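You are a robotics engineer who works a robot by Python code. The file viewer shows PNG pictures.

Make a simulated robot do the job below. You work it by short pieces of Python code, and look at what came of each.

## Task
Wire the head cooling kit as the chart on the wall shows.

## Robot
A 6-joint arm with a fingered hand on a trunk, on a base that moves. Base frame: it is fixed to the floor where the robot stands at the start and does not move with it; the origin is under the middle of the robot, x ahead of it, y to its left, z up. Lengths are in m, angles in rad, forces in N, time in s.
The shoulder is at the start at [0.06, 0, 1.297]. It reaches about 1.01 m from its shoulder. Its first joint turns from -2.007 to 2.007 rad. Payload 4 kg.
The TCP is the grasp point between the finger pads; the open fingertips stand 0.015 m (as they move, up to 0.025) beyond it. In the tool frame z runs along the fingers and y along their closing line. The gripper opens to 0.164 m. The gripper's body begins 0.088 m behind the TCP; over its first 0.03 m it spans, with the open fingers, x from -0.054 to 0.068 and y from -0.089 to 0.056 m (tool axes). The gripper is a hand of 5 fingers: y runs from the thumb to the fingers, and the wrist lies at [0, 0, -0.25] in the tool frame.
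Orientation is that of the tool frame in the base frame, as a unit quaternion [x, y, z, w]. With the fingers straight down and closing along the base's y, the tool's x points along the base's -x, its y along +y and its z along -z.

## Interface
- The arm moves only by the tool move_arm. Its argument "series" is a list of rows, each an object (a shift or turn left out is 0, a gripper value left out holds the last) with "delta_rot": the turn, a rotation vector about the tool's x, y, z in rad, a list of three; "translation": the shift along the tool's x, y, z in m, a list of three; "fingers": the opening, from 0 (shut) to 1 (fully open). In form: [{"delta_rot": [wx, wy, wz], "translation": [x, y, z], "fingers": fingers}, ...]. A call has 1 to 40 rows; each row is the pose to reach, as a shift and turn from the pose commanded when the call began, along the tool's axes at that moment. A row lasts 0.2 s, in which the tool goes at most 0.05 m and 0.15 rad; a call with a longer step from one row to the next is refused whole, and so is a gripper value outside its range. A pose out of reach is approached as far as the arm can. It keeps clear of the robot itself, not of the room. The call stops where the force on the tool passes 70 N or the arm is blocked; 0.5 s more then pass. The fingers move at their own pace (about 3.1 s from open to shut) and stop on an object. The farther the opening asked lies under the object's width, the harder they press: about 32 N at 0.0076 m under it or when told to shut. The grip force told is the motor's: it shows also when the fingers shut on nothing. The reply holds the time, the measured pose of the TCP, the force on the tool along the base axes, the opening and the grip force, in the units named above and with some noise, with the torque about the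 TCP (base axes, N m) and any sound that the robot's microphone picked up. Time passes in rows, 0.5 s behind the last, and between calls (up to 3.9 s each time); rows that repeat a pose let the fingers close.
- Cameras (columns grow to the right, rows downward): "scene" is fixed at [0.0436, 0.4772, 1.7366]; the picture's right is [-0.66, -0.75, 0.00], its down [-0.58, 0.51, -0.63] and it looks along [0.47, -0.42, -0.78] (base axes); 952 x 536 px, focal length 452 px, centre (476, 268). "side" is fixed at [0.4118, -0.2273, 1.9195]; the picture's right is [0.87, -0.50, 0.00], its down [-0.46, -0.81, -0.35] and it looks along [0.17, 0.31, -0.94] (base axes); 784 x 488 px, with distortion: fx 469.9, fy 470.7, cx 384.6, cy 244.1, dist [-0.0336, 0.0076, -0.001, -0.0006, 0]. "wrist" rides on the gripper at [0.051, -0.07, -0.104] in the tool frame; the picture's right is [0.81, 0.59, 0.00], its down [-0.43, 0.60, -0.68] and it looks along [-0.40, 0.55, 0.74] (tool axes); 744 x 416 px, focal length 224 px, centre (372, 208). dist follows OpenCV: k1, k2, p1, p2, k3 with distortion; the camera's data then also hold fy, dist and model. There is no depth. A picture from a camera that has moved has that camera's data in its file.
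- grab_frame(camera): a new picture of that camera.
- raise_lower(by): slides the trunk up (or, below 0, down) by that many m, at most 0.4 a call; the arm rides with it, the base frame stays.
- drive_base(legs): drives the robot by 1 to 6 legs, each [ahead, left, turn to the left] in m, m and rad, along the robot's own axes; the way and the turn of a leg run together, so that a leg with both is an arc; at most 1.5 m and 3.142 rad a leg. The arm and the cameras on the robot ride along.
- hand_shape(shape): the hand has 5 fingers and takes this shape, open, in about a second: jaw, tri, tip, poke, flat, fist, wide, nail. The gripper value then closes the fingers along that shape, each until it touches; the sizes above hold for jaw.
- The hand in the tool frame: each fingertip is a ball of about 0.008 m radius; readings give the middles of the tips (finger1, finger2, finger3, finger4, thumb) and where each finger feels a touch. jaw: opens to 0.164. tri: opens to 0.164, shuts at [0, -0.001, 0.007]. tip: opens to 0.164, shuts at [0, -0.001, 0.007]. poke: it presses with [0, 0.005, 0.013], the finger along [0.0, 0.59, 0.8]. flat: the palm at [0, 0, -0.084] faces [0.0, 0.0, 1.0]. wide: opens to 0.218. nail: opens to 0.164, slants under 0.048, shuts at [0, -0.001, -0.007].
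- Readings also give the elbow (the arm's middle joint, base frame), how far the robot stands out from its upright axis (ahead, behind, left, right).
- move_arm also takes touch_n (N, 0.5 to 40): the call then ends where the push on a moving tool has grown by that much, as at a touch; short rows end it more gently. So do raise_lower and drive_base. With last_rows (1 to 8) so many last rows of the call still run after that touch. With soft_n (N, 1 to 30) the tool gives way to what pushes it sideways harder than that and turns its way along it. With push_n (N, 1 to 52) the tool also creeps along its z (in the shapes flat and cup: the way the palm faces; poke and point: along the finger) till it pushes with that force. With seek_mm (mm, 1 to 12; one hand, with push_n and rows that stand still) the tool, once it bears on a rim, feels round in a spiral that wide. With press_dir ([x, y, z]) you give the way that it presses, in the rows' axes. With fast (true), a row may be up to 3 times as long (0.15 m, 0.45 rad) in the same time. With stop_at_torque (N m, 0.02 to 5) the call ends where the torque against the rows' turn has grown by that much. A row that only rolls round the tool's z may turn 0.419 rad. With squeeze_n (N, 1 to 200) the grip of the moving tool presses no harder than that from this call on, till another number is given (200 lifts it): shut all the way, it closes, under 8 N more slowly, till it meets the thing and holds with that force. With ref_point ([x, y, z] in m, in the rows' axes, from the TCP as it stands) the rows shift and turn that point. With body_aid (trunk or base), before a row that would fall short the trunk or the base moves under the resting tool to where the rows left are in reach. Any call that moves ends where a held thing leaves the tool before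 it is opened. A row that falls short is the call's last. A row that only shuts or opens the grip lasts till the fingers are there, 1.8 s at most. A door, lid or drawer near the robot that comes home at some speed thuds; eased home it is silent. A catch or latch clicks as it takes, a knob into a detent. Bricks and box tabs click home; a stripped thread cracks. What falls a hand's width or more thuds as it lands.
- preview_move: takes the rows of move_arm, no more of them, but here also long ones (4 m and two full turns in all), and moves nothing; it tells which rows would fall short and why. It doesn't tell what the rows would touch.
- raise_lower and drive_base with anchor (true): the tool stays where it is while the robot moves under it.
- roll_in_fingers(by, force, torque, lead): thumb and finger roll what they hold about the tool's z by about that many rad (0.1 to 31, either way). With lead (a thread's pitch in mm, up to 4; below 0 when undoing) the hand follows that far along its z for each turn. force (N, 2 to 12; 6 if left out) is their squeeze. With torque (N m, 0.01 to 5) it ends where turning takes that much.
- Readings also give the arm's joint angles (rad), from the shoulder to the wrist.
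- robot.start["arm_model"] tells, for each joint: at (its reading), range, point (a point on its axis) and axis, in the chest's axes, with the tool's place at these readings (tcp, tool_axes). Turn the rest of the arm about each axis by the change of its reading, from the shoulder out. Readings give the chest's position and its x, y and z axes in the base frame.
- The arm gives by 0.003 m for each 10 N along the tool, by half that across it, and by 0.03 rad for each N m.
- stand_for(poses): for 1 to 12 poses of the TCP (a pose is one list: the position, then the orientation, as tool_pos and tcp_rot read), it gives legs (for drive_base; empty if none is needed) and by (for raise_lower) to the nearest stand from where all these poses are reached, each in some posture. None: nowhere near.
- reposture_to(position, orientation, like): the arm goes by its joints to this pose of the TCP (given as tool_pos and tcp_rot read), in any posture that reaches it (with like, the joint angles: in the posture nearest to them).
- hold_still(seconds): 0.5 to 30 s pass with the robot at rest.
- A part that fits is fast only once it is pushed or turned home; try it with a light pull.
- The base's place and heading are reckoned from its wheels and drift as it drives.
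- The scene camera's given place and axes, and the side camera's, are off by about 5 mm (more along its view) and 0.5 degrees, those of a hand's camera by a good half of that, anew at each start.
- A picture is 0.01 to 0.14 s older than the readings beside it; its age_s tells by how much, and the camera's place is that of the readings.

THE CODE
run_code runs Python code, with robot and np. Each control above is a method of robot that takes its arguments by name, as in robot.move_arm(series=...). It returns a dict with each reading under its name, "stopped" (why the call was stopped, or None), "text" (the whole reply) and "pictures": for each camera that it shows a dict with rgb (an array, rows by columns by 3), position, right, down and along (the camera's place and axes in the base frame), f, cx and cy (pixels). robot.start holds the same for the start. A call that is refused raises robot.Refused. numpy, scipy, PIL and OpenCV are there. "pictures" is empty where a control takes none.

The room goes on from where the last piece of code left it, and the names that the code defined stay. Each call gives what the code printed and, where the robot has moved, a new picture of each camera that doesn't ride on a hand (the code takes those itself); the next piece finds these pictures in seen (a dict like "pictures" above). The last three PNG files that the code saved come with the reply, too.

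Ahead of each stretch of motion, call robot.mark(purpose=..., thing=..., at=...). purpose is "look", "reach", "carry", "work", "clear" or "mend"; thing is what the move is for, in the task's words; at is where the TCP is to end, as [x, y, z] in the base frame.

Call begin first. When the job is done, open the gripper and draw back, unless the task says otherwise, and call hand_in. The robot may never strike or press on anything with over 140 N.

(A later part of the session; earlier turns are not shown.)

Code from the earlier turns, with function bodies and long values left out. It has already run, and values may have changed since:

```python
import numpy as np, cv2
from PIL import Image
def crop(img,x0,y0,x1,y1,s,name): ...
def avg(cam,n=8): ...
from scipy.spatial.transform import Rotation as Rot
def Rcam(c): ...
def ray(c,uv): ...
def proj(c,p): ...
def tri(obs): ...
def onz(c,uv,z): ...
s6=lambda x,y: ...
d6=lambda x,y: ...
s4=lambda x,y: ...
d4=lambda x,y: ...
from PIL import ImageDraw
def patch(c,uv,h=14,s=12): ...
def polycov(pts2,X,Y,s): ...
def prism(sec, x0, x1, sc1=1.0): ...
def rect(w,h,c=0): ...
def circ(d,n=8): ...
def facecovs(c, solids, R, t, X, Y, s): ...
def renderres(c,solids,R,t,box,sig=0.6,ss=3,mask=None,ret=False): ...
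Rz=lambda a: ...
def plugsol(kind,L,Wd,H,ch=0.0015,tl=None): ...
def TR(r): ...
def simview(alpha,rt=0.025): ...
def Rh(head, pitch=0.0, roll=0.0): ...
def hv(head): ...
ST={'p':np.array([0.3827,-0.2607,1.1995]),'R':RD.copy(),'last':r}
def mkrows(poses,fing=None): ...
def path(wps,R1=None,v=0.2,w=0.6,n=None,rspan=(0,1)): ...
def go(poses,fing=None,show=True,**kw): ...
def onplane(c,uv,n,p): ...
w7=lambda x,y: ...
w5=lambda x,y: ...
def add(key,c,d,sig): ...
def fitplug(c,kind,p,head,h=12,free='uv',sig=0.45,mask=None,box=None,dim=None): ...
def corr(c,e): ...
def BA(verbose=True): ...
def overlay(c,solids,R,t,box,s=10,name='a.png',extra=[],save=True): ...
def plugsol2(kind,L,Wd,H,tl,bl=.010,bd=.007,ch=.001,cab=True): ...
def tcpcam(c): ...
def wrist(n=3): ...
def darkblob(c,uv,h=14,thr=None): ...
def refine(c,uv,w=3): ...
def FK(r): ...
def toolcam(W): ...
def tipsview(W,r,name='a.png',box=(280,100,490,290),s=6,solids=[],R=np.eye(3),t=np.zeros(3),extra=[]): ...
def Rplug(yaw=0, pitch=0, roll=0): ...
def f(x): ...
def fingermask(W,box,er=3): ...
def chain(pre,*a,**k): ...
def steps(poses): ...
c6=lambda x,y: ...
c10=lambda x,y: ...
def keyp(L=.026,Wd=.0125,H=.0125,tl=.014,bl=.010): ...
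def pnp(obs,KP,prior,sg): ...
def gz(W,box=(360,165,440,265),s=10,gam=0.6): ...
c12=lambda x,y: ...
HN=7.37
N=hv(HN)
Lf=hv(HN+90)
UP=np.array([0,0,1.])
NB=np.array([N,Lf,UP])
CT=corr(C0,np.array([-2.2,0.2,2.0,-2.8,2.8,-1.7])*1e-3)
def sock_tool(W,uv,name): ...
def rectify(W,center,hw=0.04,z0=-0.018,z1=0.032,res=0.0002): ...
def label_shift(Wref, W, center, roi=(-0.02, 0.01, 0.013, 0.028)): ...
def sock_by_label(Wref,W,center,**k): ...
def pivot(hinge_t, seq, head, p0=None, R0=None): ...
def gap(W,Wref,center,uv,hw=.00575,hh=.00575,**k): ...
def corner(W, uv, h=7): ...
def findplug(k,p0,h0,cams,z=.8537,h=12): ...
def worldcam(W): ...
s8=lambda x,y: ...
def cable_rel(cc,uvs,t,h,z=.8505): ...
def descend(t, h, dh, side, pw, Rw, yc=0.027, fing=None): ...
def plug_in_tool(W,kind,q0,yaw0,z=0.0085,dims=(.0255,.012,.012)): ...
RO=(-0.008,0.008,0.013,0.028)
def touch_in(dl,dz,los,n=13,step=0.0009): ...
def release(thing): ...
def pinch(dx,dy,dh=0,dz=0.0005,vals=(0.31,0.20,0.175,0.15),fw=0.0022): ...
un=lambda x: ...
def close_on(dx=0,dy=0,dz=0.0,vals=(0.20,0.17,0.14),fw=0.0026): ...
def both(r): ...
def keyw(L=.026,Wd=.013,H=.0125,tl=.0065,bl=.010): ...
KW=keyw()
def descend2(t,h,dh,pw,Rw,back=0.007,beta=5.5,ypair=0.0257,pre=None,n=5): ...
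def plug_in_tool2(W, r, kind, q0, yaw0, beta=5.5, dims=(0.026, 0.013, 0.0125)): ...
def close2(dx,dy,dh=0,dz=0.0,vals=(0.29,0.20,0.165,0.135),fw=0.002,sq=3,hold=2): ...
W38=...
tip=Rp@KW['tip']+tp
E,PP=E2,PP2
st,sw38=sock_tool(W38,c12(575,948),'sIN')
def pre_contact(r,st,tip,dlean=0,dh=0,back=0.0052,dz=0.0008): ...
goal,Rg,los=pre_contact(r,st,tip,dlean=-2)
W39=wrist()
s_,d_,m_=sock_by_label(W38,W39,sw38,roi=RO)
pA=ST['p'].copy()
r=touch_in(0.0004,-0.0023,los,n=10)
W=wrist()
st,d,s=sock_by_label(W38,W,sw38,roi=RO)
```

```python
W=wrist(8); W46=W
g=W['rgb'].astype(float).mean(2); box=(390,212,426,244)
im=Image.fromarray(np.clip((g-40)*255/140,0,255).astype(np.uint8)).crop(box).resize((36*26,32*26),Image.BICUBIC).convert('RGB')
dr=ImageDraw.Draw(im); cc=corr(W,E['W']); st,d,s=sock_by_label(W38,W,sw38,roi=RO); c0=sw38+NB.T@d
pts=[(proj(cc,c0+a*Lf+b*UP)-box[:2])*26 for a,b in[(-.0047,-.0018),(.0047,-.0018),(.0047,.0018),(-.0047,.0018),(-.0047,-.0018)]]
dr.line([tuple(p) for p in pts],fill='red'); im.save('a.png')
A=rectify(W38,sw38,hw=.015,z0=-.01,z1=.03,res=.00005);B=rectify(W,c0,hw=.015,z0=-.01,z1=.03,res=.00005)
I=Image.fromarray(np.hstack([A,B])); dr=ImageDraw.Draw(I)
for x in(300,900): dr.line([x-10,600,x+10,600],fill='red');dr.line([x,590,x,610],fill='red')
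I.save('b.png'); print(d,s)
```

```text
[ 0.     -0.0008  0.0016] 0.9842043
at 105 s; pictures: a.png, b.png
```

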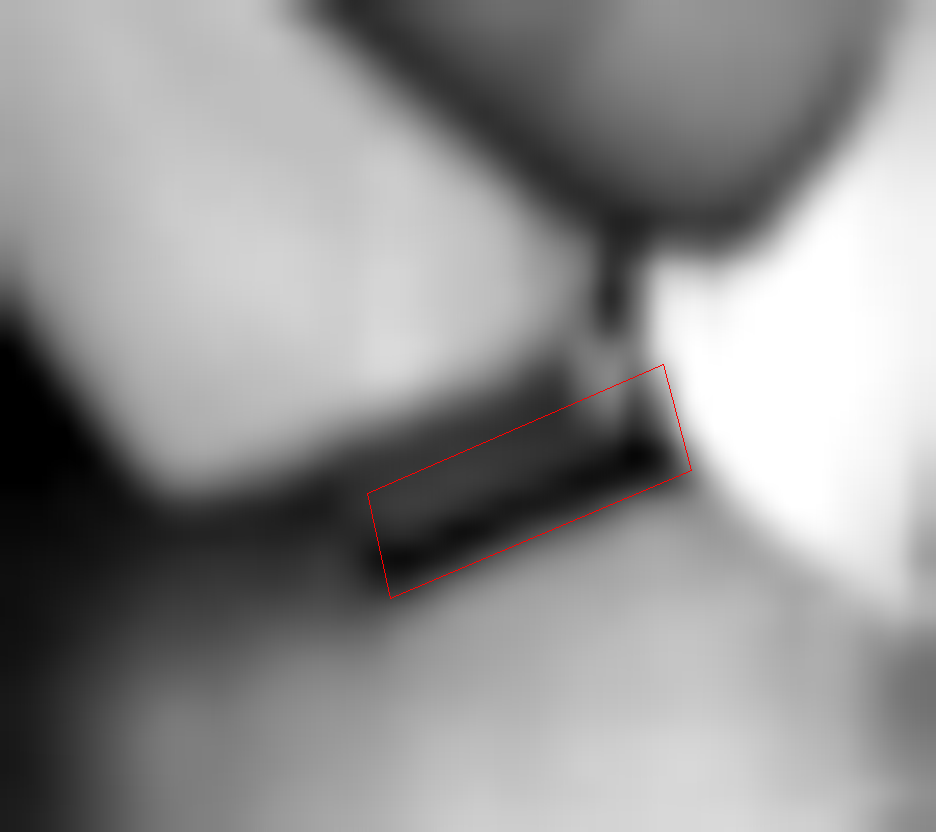

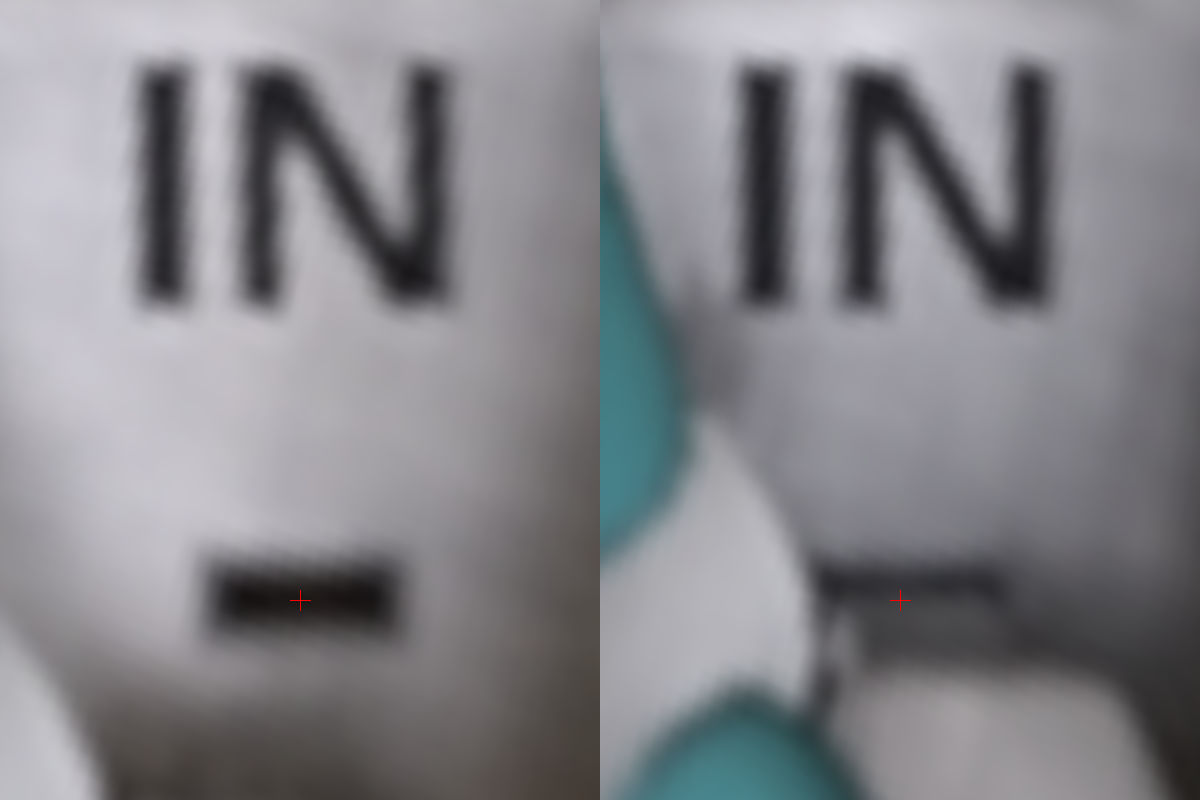

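```python
robot.mark(purpose='work',thing='white plug into controller IN',at=(ST['p']+0.006*N).tolist())
# commanded pose back onto the row's line
lw=ST['R']@los; a=pA+0.0004*Lf-0.0023*UP; 
print('ST',ST['p'],'pA',pA)
Hg=np.array([0,.0145,.0075]); pB=ST['p'].copy(); RB=ST['R'].copy(); m0=TR(r)[0]
ST['p']=pB
poses=pivot(Hg,[(-0.2,0.8,0),(0.6,1.0,0),(1.4,1.2,0.3),(2.2,1.8,0.7),(3.0,2.6,1.2),(3.8,3.5,1.8)],HN,p0=pB+0.0003*Lf)
r=go(poses,touch_n=4.0)
print('moved',NB@(TR(r)[0]-m0)*1e3)
W=wrist(6); st,d,s=sock_by_label(W38,W,sw38,roi=RO); print(st,d,s,(proj(CT,st)-[360,165])*12)
gz(W,s=12,gam=.8).save('w.png')
c0=sw38+NB.T@d;A=rectify(W46,sw38+NB.T@np.array([0,-.0008,.0016]),hw=.015,z0=-.01,z1=.03,res=.00005);B=rectify(W,c0,hw=.015,z0=-.01,z1=.03,res=.00005)
Image.fromarray(np.hstack([A,B])).save('b.png')
```

```text
ST [0.5831 0.2017 0.8973] pA [0.5826 0.2019 0.8992]
time_s: 106.5
tool_pos: [0.5855, 0.2032, 0.8994]
tcp_rot: [0.65, 0.756, 0.059, 0.051]
force: [-2.2, -0.7, -1.2]
torque: [0.02, 0.06, -0.03]
width: 0.0225
finger_force: 0.0
shape: jaw
fingertips: [[0.018, -0.0059, 0.007], [0.0119, 0.0147, 0.0069], [-0.0125, 0.0156, 0.0075], [-0.0179, -0.0058, 0.0071], [0.0004, -0.0185, 0.0061]]
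touch: [-, [0.0069, 0.0147, 0.0071], [-0.0074, 0.0145, 0.0072], -, -]
joint angles: [-0.382, 0.897, 0.0, 1.761, -0.106, 0.33, 0.328]
elbow: [0.3373, 0.1107, 1.486]
joints allow a turn about the tool's z of: [2.618, -3.316]
trunk travel left (down, up): [-0.825, 0.165]
robot x, y, heading: [0.0018, -0.0023, -0.0]
stands out: [0.639, 0.308, 0.308, 0.308]
chest position: [0.0019, 0.0041, 1.2953]
chest axes: [[1.0, -0.0001, -0.0016], [0.0001, 1.0, -0.0016], [0.0016, 0.0016, 1.0]]
stopped in row 6: the force on the tool changed by as much as was asked; the commanded pose now lies on the row's line, as far along as the tool got
cmd err mm [-1.1692  0.7358 -0.9137] rot err deg [-0.1585  0.8405 -0.2491]
moved [2.5726 1.1797 2.1   ]
[-0.0012  0.0429  0.0068] [0.     0.     0.0026] 0.98580045 [572.0306 749.9076]
at 107 s; pictures: scene, side, w.png, b.png
```

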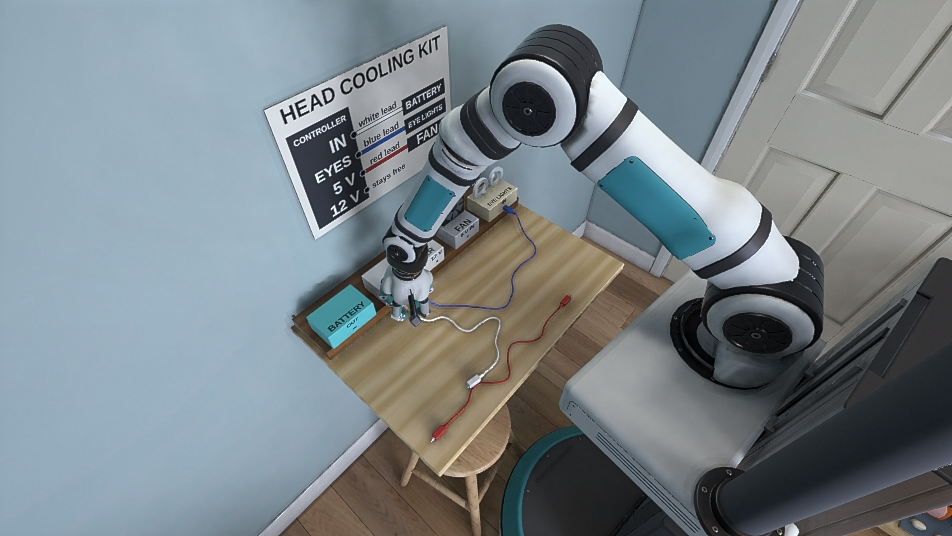

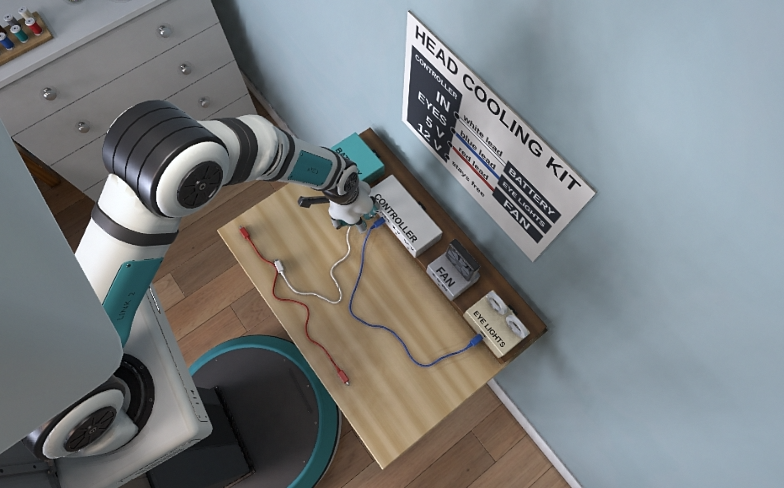

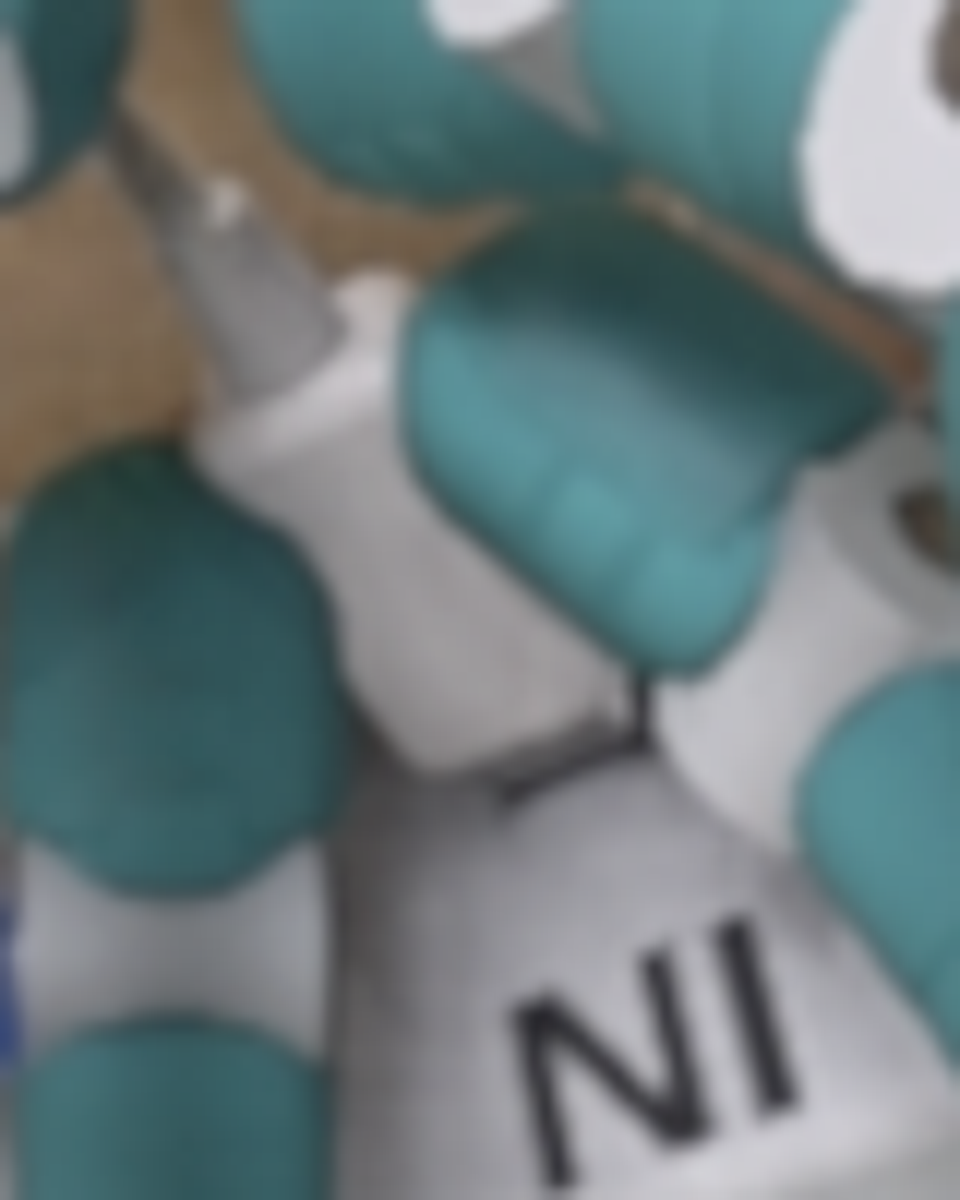

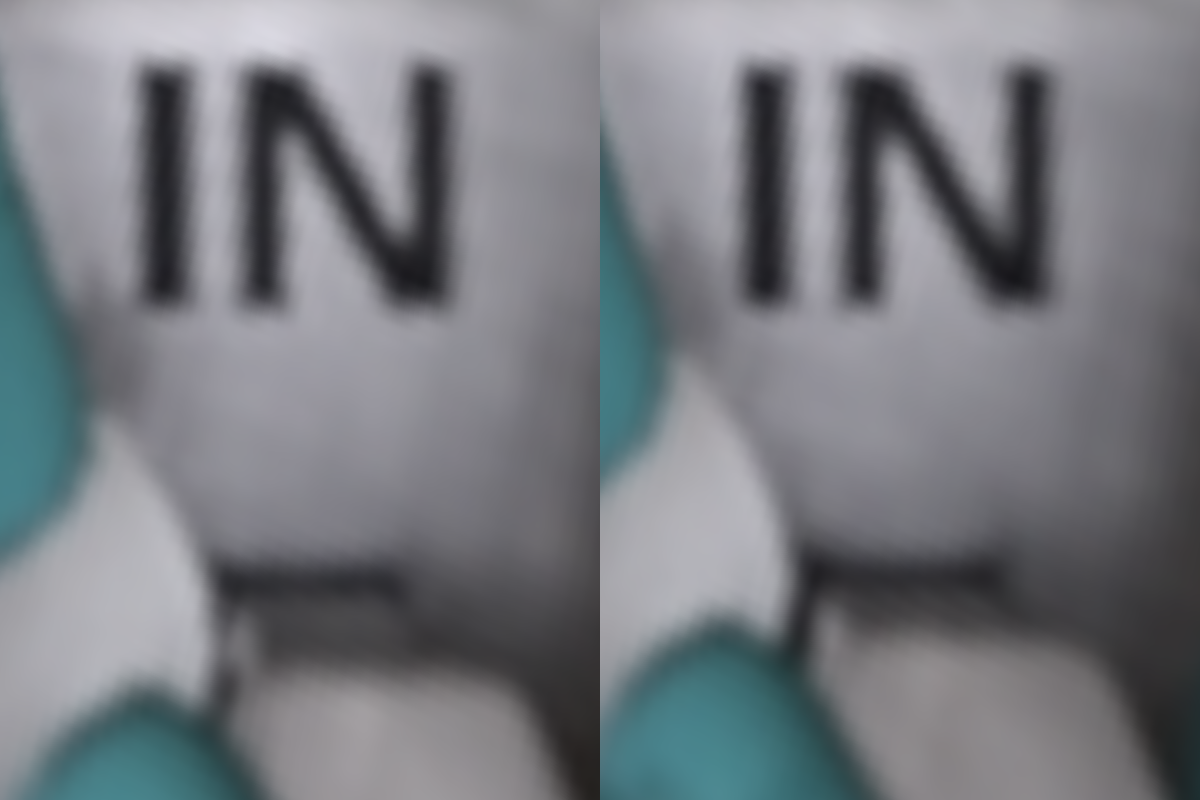

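```python
m0=TR(r)[0]
poses=pivot(Hg,[(1.2,0.8,0.5),(1.9,2.2,1.2),(2.5,3.6,2),(3.1,4.9,3),(3.7,5.9,4),(4.4,6.6,5),(5.2,7.0,5.6)],HN)
r=go(poses,touch_n=12.0)
print('moved',NB@(TR(r)[0]-m0)*1e3)
W=wrist(6); st,d,s=sock_by_label(W38,W,sw38,roi=RO); print(st,d,s,(proj(CT,st)-[360,165])*12)
R_=TR(r)[1]; print('hinge->socket',NB@R_@(st-Hg)*1e3)
gz(W,s=12,gam=.8).save('w.png')
c0=sw38+NB.T@d;B=rectify(W,c0,hw=.015,z0=-.01,z1=.03,res=.00005)
Image.fromarray(np.hstack([A,B])).save('b.png')
```

```text
time_s: 108.4
tool_pos: [0.5867, 0.2029, 0.9002]
tcp_rot: [0.645, 0.754, 0.093, 0.079]
force: [-7.3, -0.5, -4.8]
torque: [-0.03, 0.21, 0.03]
width: 0.023
finger_force: 0.0
shape: jaw
fingertips: [[0.018, -0.0059, 0.007], [0.0125, 0.0149, 0.0063], [-0.0121, 0.0145, 0.0064], [-0.0179, -0.0058, 0.0071], [0.0001, -0.0202, 0.0052]]
touch: [-, [0.0068, 0.0155, 0.0064], [-0.0066, 0.014, 0.0077], -, -]
joint angles: [-0.389, 0.873, 0.0, 1.827, -0.262, 0.208, 0.487]
elbow: [0.3338, 0.1097, 1.4929]
joints allow a turn about the tool's z of: [2.443, -3.491]
trunk travel left (down, up): [-0.825, 0.165]
robot x, y, heading: [0.0017, -0.0023, -0.0]
stands out: [0.637, 0.308, 0.308, 0.308]
chest position: [0.0011, 0.0017, 1.296]
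chest axes: [[1.0, 0.0001, -0.0012], [-0.0001, 1.0, -0.0017], [0.0012, 0.0017, 1.0]]
cmd err mm [-3.5543 -0.9149 -4.6582] rot err deg [-0.0258  1.389   0.0516]
moved [ 1.1516 -0.4515  0.8   ]
[-0.0013  0.0404  0.0128] [-0.      0.0002  0.0024] 0.98775774 [539.04   654.7823]
hinge->socket [26.4646 -0.5498  1.0946]
at 109 s; pictures: scene, side, w.png, b.png
```

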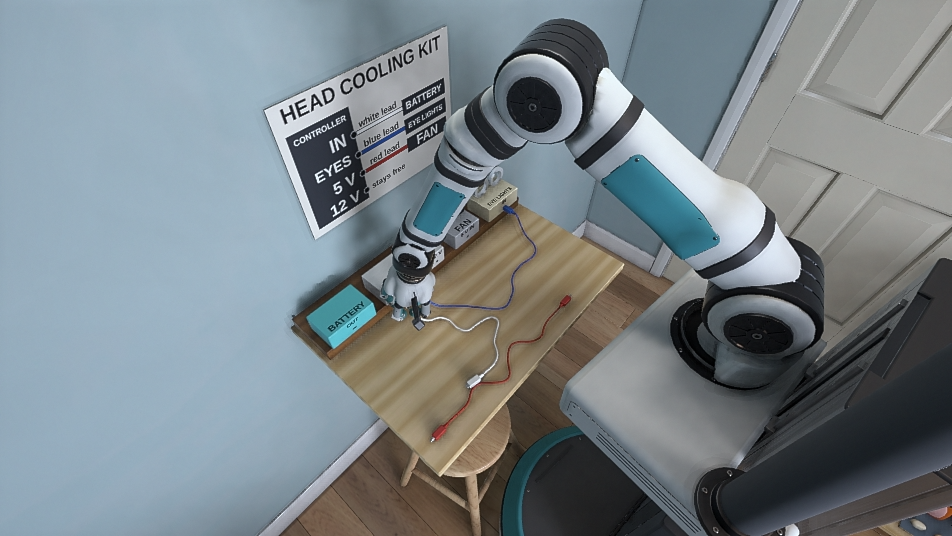

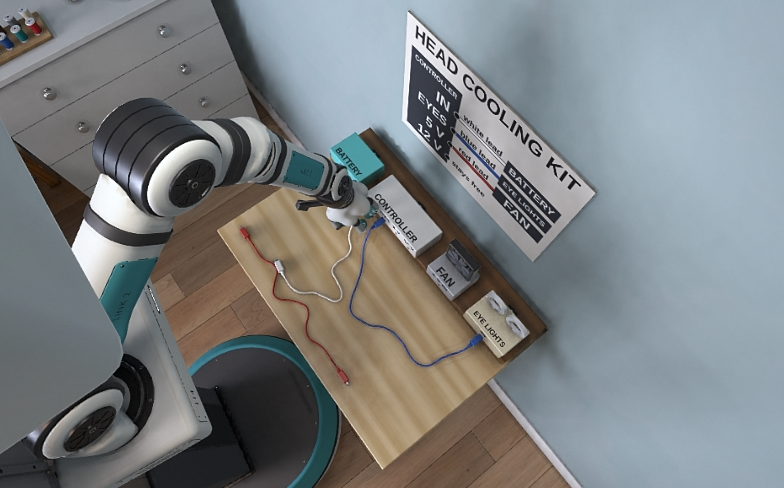

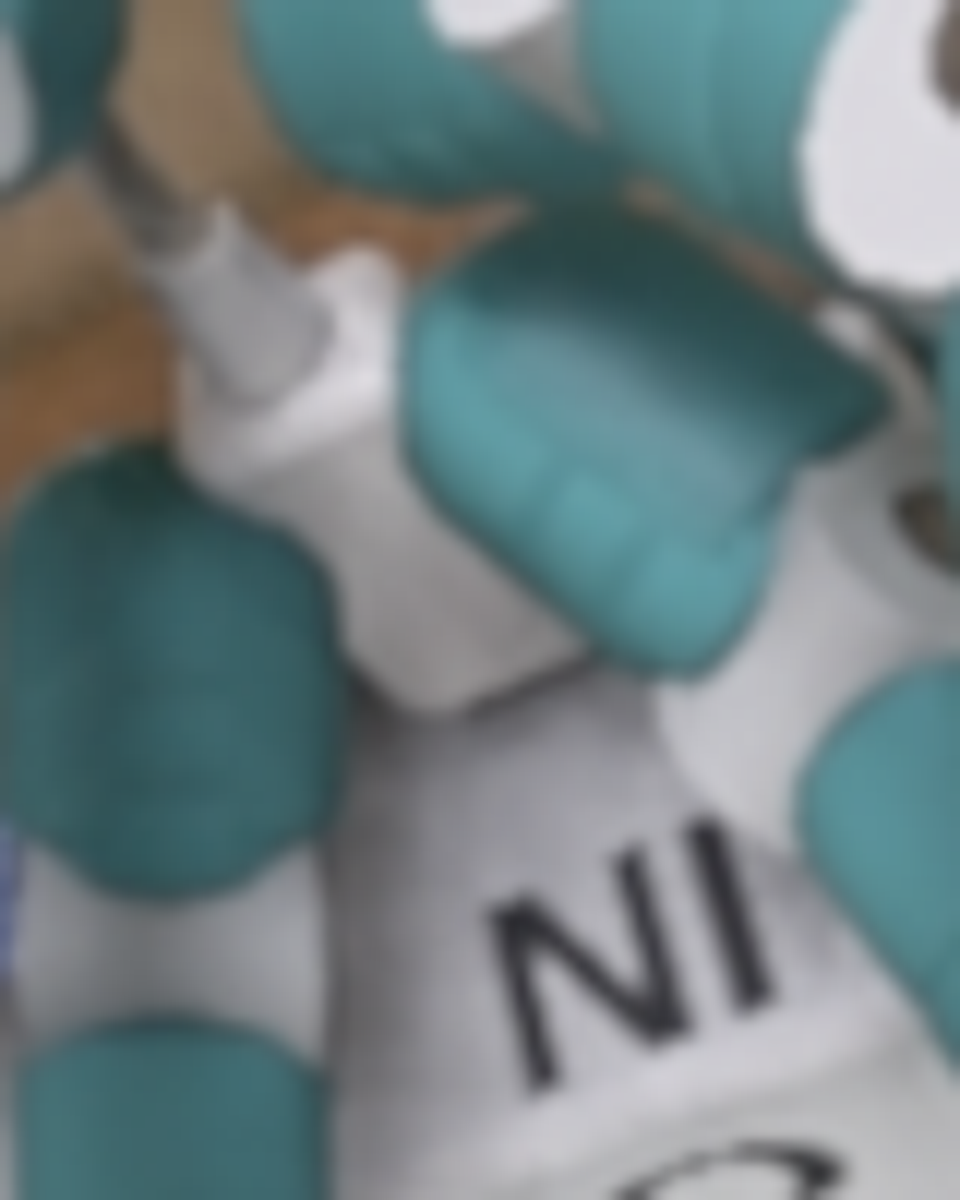

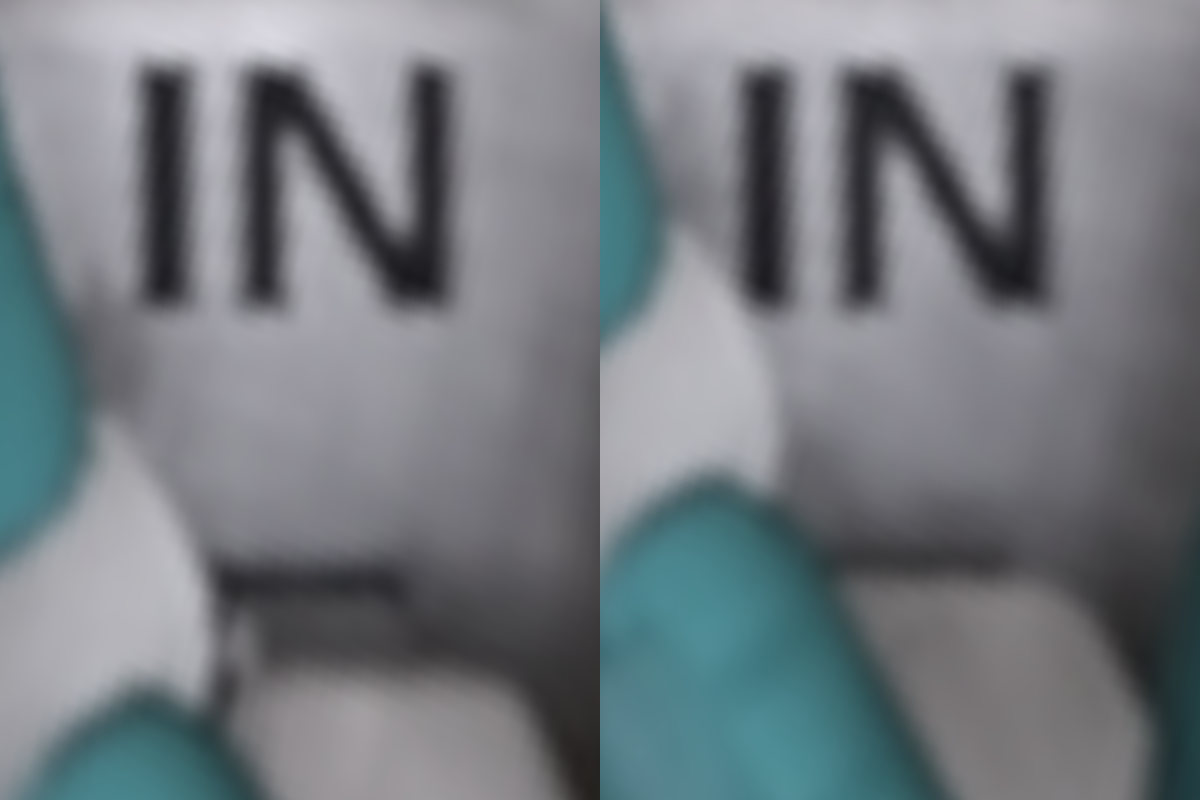

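```python
def look(Wref,sref,roi,hg=None,prev=None):
    global W,st,d,s,c0,B
    W=wrist(6); st,d,s=sock_by_label(Wref,W,sref,roi=roi); R_=TR(ST['last'])[1]
    ft=np.array(ST['last']['fingertips']); hg=ft[1:3].mean(0) if hg is None else hg
    print('socket in tool',st,d,round(float(s),2),(proj(CT,st)-[360,165])*12,'pinch->socket',NB@R_@(st-hg)*1e3)
    gz(W,s=12,gam=.8).save('w.png'); c0=sref+NB.T@d; A=B; B=rectify(W,c0,hw=.015,z0=-.01,z1=.03,res=.00005)
    Image.fromarray(np.hstack([A,B])).save('b.png')
def brief(r,p=None):
    print(r['stopped'],'| heard',r.get('heard'),'| F',np.round(NB@np.array(r['force']),1),'| tips',r['fingertips'][1:3],'| touch',r['touch'][1:3],'| pos',r['tool_pos'])
m0=TR(r)[0]
poses=pivot(Hg,[(0,1.2,0.3),(0.2,2.3,0.6),(0.6,3.0,1),(1.2,3.2,1.2)],HN)
r=go(poses)
print('moved',NB@(TR(r)[0]-m0)*1e3); look(W38,sw38,RO)
```

```text
time_s: 111.1
tool_pos: [0.5883, 0.2021, 0.9036]
tcp_rot: [0.645, 0.753, 0.099, 0.085]
force: [-8.0, -1.3, -4.5]
torque: [-0.07, 0.25, 0.01]
width: 0.0214
finger_force: 0.0
shape: jaw
fingertips: [[0.018, -0.0059, 0.007], [0.0115, 0.0156, 0.0065], [-0.0118, 0.0147, 0.0067], [-0.0179, -0.0058, 0.0071], [-0.0001, -0.019, 0.0073]]
touch: [-, [0.0068, 0.0151, 0.0071], [-0.0069, 0.0167, 0.0072], -, -]
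joint angles: [-0.393, 0.866, 0.0, 1.843, -0.333, 0.187, 0.557]
elbow: [0.3314, 0.1128, 1.4954]
joints allow a turn about the tool's z of: [2.443, -3.665]
trunk travel left (down, up): [-0.825, 0.165]
robot x, y, heading: [0.0018, -0.0023, -0.0]
stands out: [0.637, 0.308, 0.308, 0.308]
chest position: [0.0011, 0.0017, 1.2961]
chest axes: [[1.0, 0.0, -0.0012], [0.0, 1.0, -0.0017], [0.0012, 0.0017, 1.0]]
cmd err mm [-3.0776 -1.8602 -4.123 ] rot err deg [-0.0932  1.6079 -0.03  ]
moved [ 1.4842 -0.9986  3.4   ]
socket in tool [-0.0008  0.039   0.0153] [ 0.     -0.0004  0.0036] 0.94 [529.5385 610.7002] pinch->socket [25.3012 -0.0193 -2.2078]
at 111 s; pictures: scene, side, w.png, b.png
```

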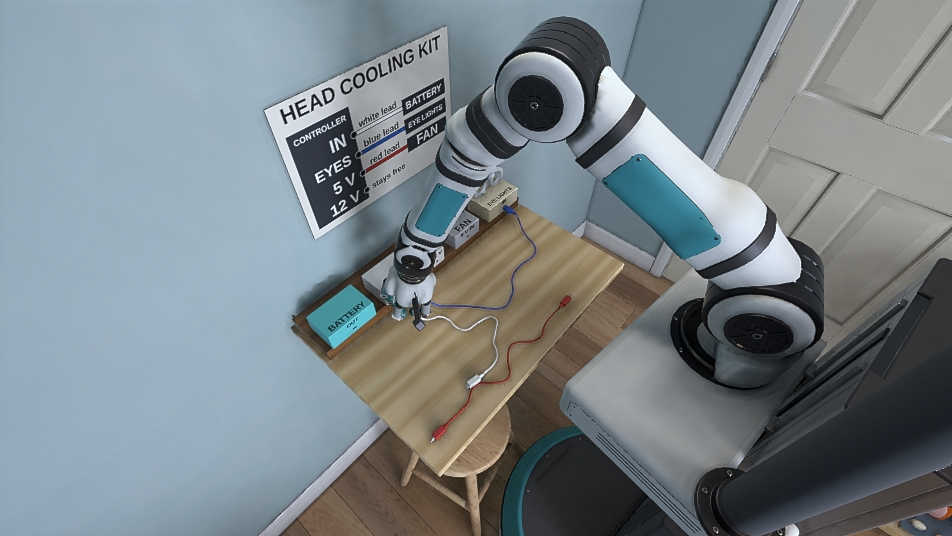

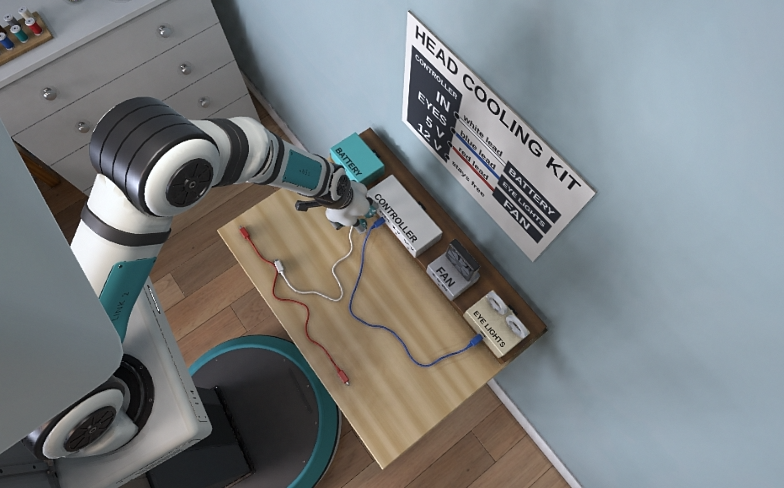

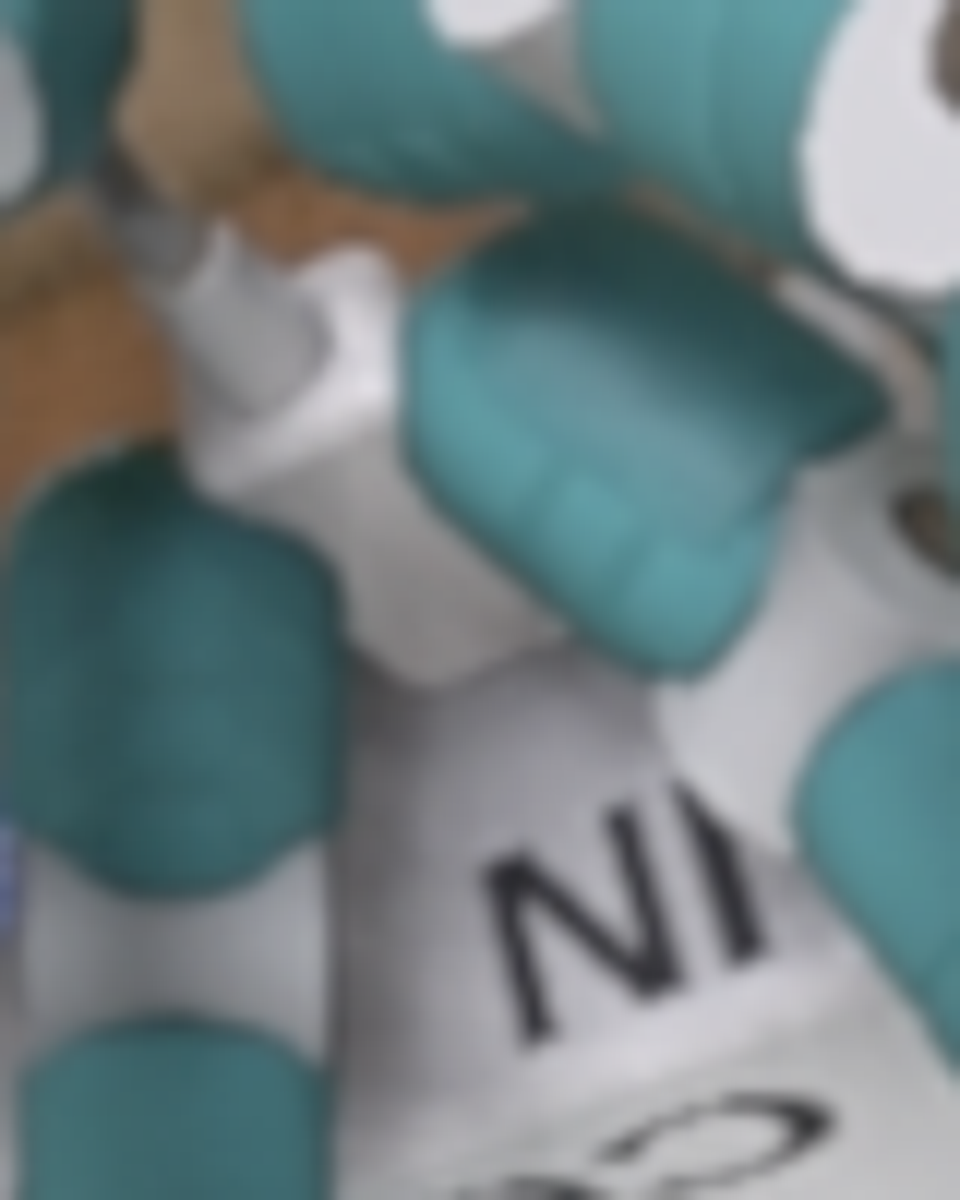

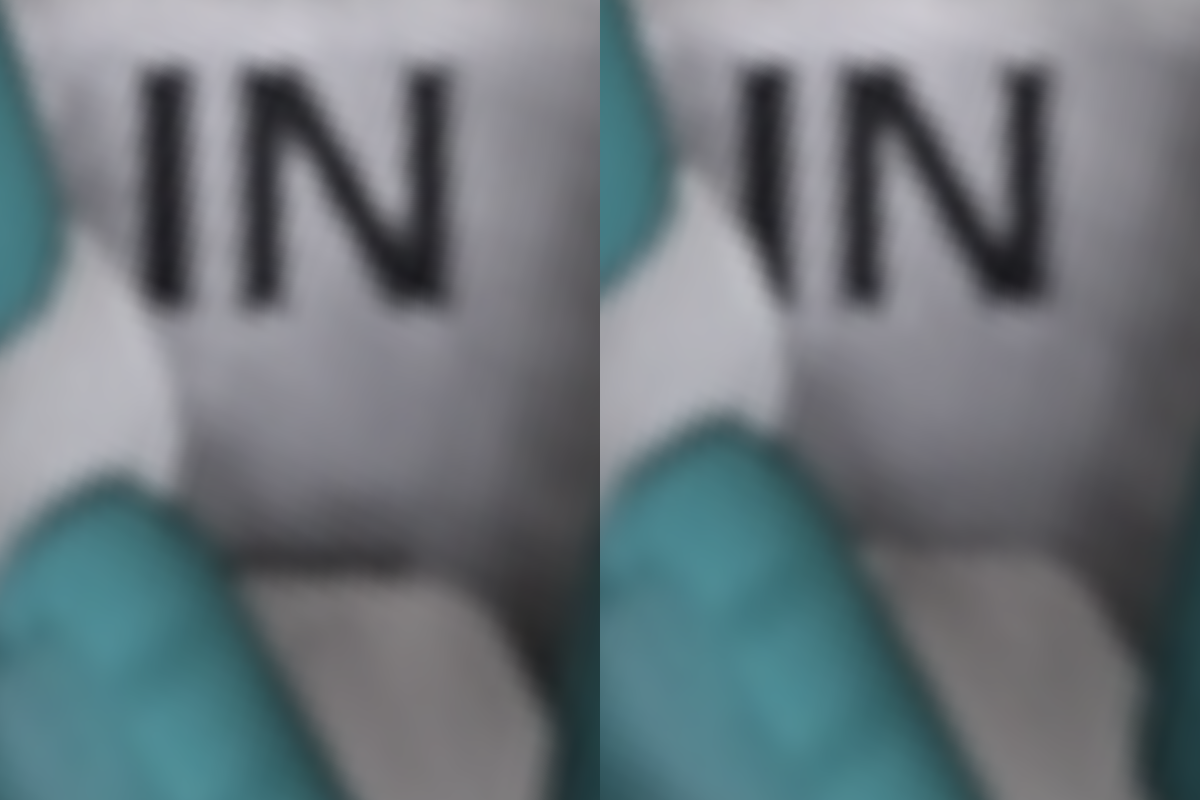

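```python
gap(W,W38,sw38,c12(420,690),hw=.006,hh=.00575,roi=RO)
cc=corr(W,E['W']); 
for nm,uv in [('rtf',(198,487)),('ftf',(420,690))]:
    q=onplane(cc,c12(*uv),Lf,c0-0.006*Lf)-c0; print(nm,NB@q*1e3)
o={'ftf':(c12(420,690),.5),'rtf':(c12(198,487),.5),'rbn':(c12(372,250),.6),'boot':(c12(190,265),1.0)}
Rp,tp=pnp(o,KW,np.array([0,9,0,-12,0]),np.array([.7,2,3,8,3]))
R_=TR(r)[1]; ax=R_@Rp[:,0]; print('world pitch',np.degrees(np.arcsin(ax[2])),'head',np.degrees(np.arctan2(ax[1],ax[0])),'tip-socket',NB@R_@(Rp@KW['tip']+tp-st)*1e3)
```

```text
by top height: gap 6.3 left -5.8 | by side: gap 5.9 up 5.5  (match 0.94)
rtf [-30.2493  -6.       2.9644]
ftf [-5.8739 -6.      5.486 ]
c mm [-0.0512 21.9242 11.6074] ypr [ -2.4071 -10.6788   3.053 ] sd [0.5403 0.98   1.1612 0.9785 1.3614 1.9785] tip [-0.0009  0.0411  0.0152] res [-0.1  0.4  0.3  0.8 -0.  -1.  -0.6 -0.3  0.3  1.3 -0.8  0.2  1. ]
world pitch 4.303645593963877 head 6.461955259172872 tip-socket [1.9754 0.0091 0.5869]
at 111 s; pictures: none, as the robot has not moved
```

```python
m0=TR(r)[0]
poses=pivot(Hg,[(0.8,1.0,0),(2,1.7,0),(3.5,2.0,0),(5,2.0,0.2),(6.5,1.8,0.4),(8,1.6,0.6)],HN)
r=go(poses,touch_n=14)
print('moved',NB@(TR(r)[0]-m0)*1e3); look(W38,sw38,(-0.008,0.004,0.013,0.028))
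```

```text
time_s: 112.5
tool_pos: [0.593, 0.2024, 0.9047]
tcp_rot: [0.643, 0.754, 0.101, 0.089]
force: [-14.0, -1.9, -3.3]
torque: [-0.03, 0.25, 0.06]
width: 0.021
finger_force: 0.1
shape: jaw
fingertips: [[0.018, -0.0059, 0.007], [0.0115, 0.0156, 0.0065], [-0.0119, 0.0146, 0.0059], [-0.0179, -0.0058, 0.0071], [-0.0001, -0.019, 0.0073]]
touch: [-, [0.0063, 0.0155, 0.0068], [-0.0071, 0.0151, 0.007], -, -]
joint angles: [-0.389, 0.869, 0.0, 1.827, -0.344, 0.194, 0.562]
elbow: [0.3304, 0.1114, 1.4968]
joints allow a turn about the tool's z of: [2.443, -3.665]
trunk travel left (down, up): [-0.825, 0.165]
robot x, y, heading: [0.0017, -0.0023, -0.0]
stands out: [0.642, 0.308, 0.308, 0.308]
chest position: [-0.0003, 0.0016, 1.2968]
chest axes: [[1.0, 0.0, -0.0006], [0.0, 1.0, -0.0016], [0.0006, 0.0016, 1.0]]
heard: snap
cmd err mm [-6.2808 -2.5825 -4.455 ] rot err deg [-0.328   1.6967  0.1875]
moved [ 4.6997 -0.3054  1.1   ]
socket in tool [-0.0003  0.0339  0.0165] [ 0.     -0.0006  0.0018] 0.99 [492.3753 545.5902] pinch->socket [20.8741  0.4804 -4.8756]
at 113 s; pictures: scene, side, w.png, b.png
```

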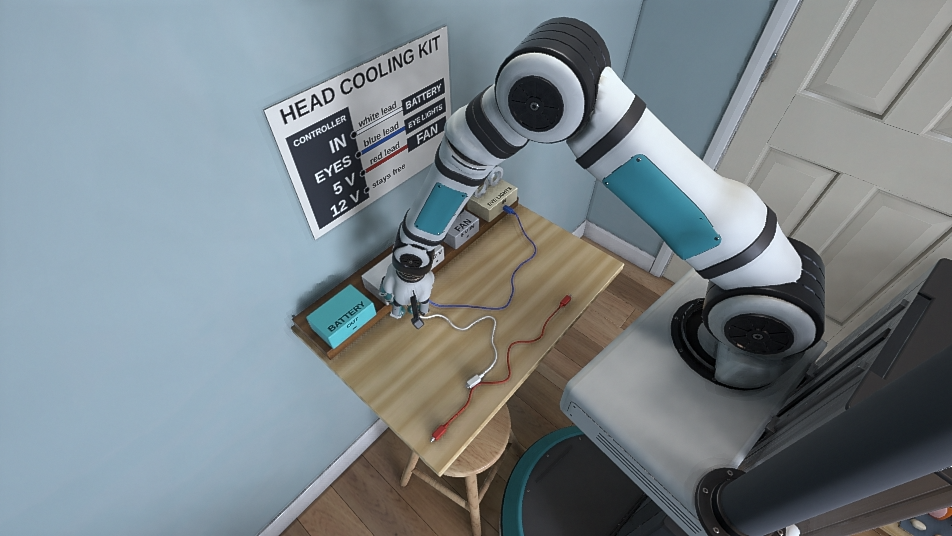

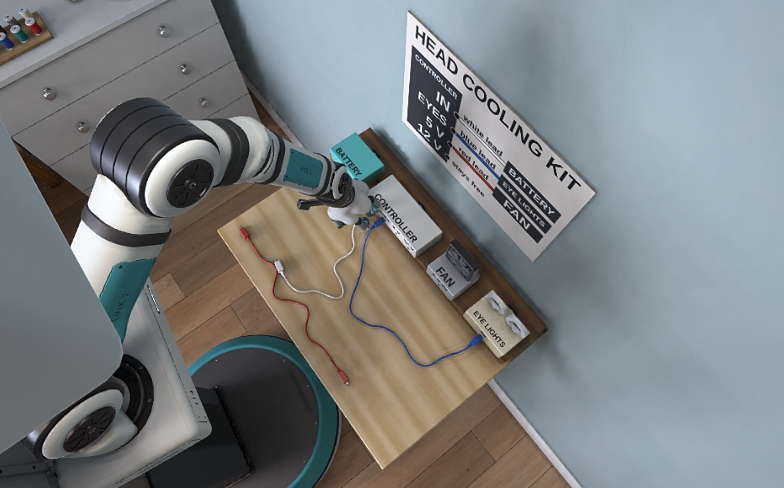

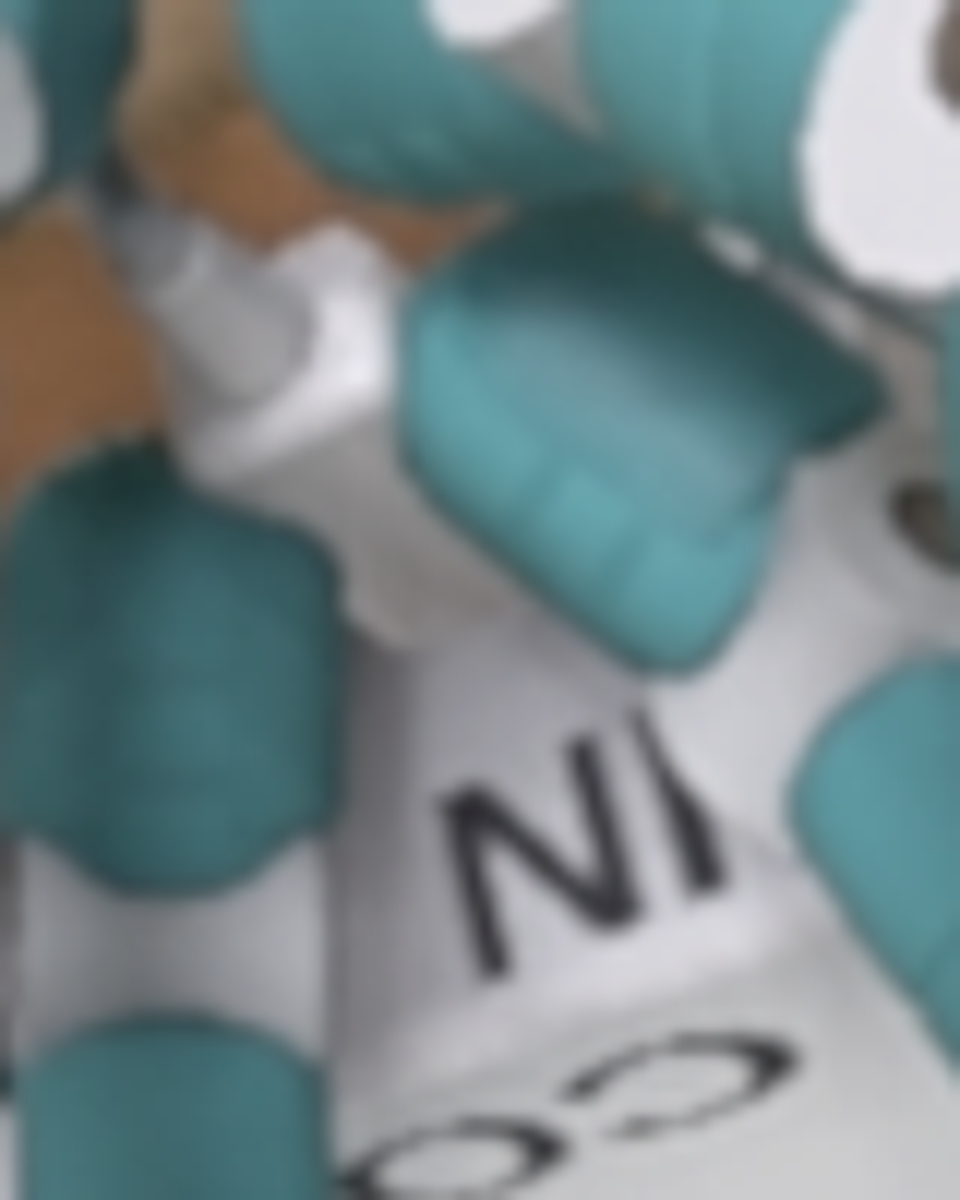

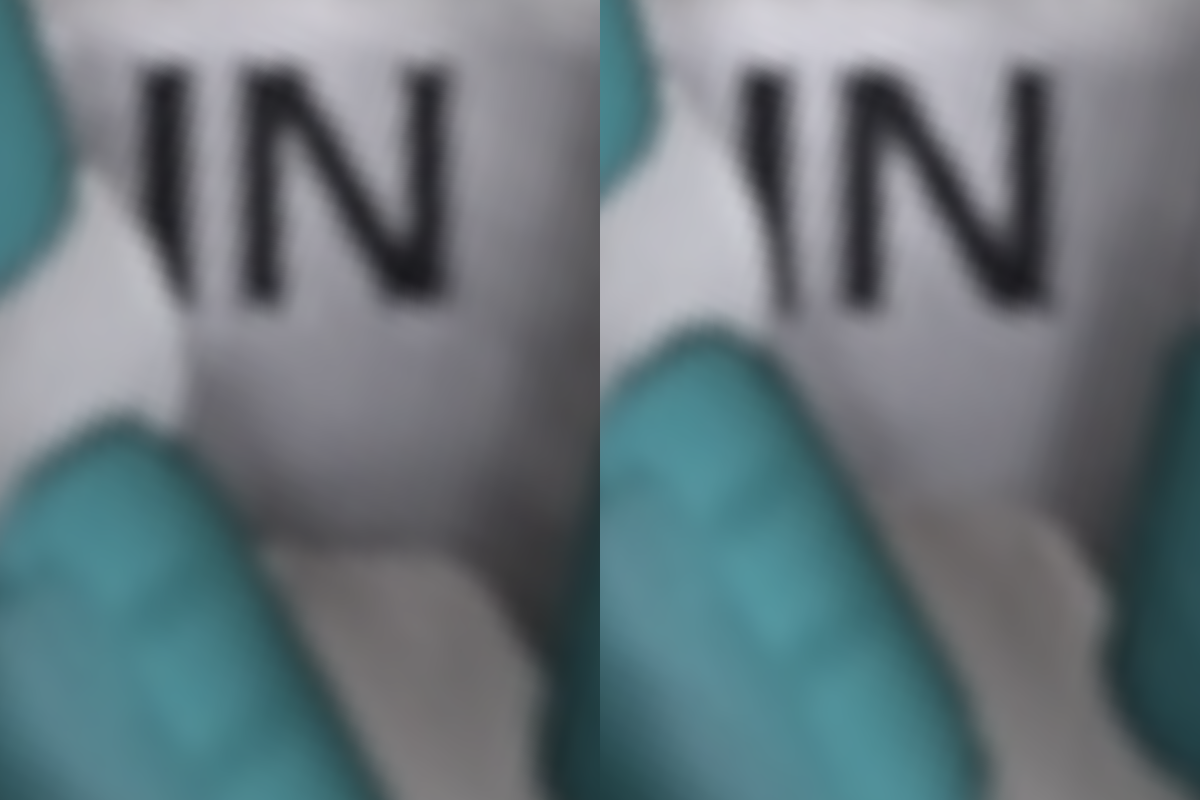

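```python
RO2=(-0.008,0.004,0.013,0.028)
gap(W,W38,sw38,c12(398,648),hw=.006,hh=.00575,roi=RO2)
robot.mark(purpose='work',thing='white plug in controller IN: light pull',at=(ST['p']-0.011*N-0.004*UP).tolist())
m0=TR(r)[0]
r=go(pivot(Hg,[(-3,-1.2,0),(-6.5,-2.8,0),(-9.5,-3.8,0),(-11.5,-4.2,0)],HN),show=False); brief(r)
print('moved',NB@(TR(r)[0]-m0)*1e3); look(W38,sw38,RO2)
```

```text
by top height: gap 3.1 left -6.4 | by side: gap 4.0 up 6.3  (match 0.99)
None | heard None | F [-2.6 -0.7 -0.8] | tips [[0.0111, 0.0186, 0.0071], [-0.0117, 0.0184, 0.0084]] | touch [[0.0064, 0.0183, 0.0092], [-0.0069, 0.0194, 0.0081]] | pos [0.5869, 0.2025, 0.9031]
moved [-6.0368  0.8817 -1.6   ]
socket in tool [-0.0004  0.038   0.0161] [-0.      0.0012  0.0028] 0.99 [525.7114 589.8436] pinch->socket [21.0743  0.4231 -2.5337]
at 114 s; pictures: scene, side, w.png, b.png
```

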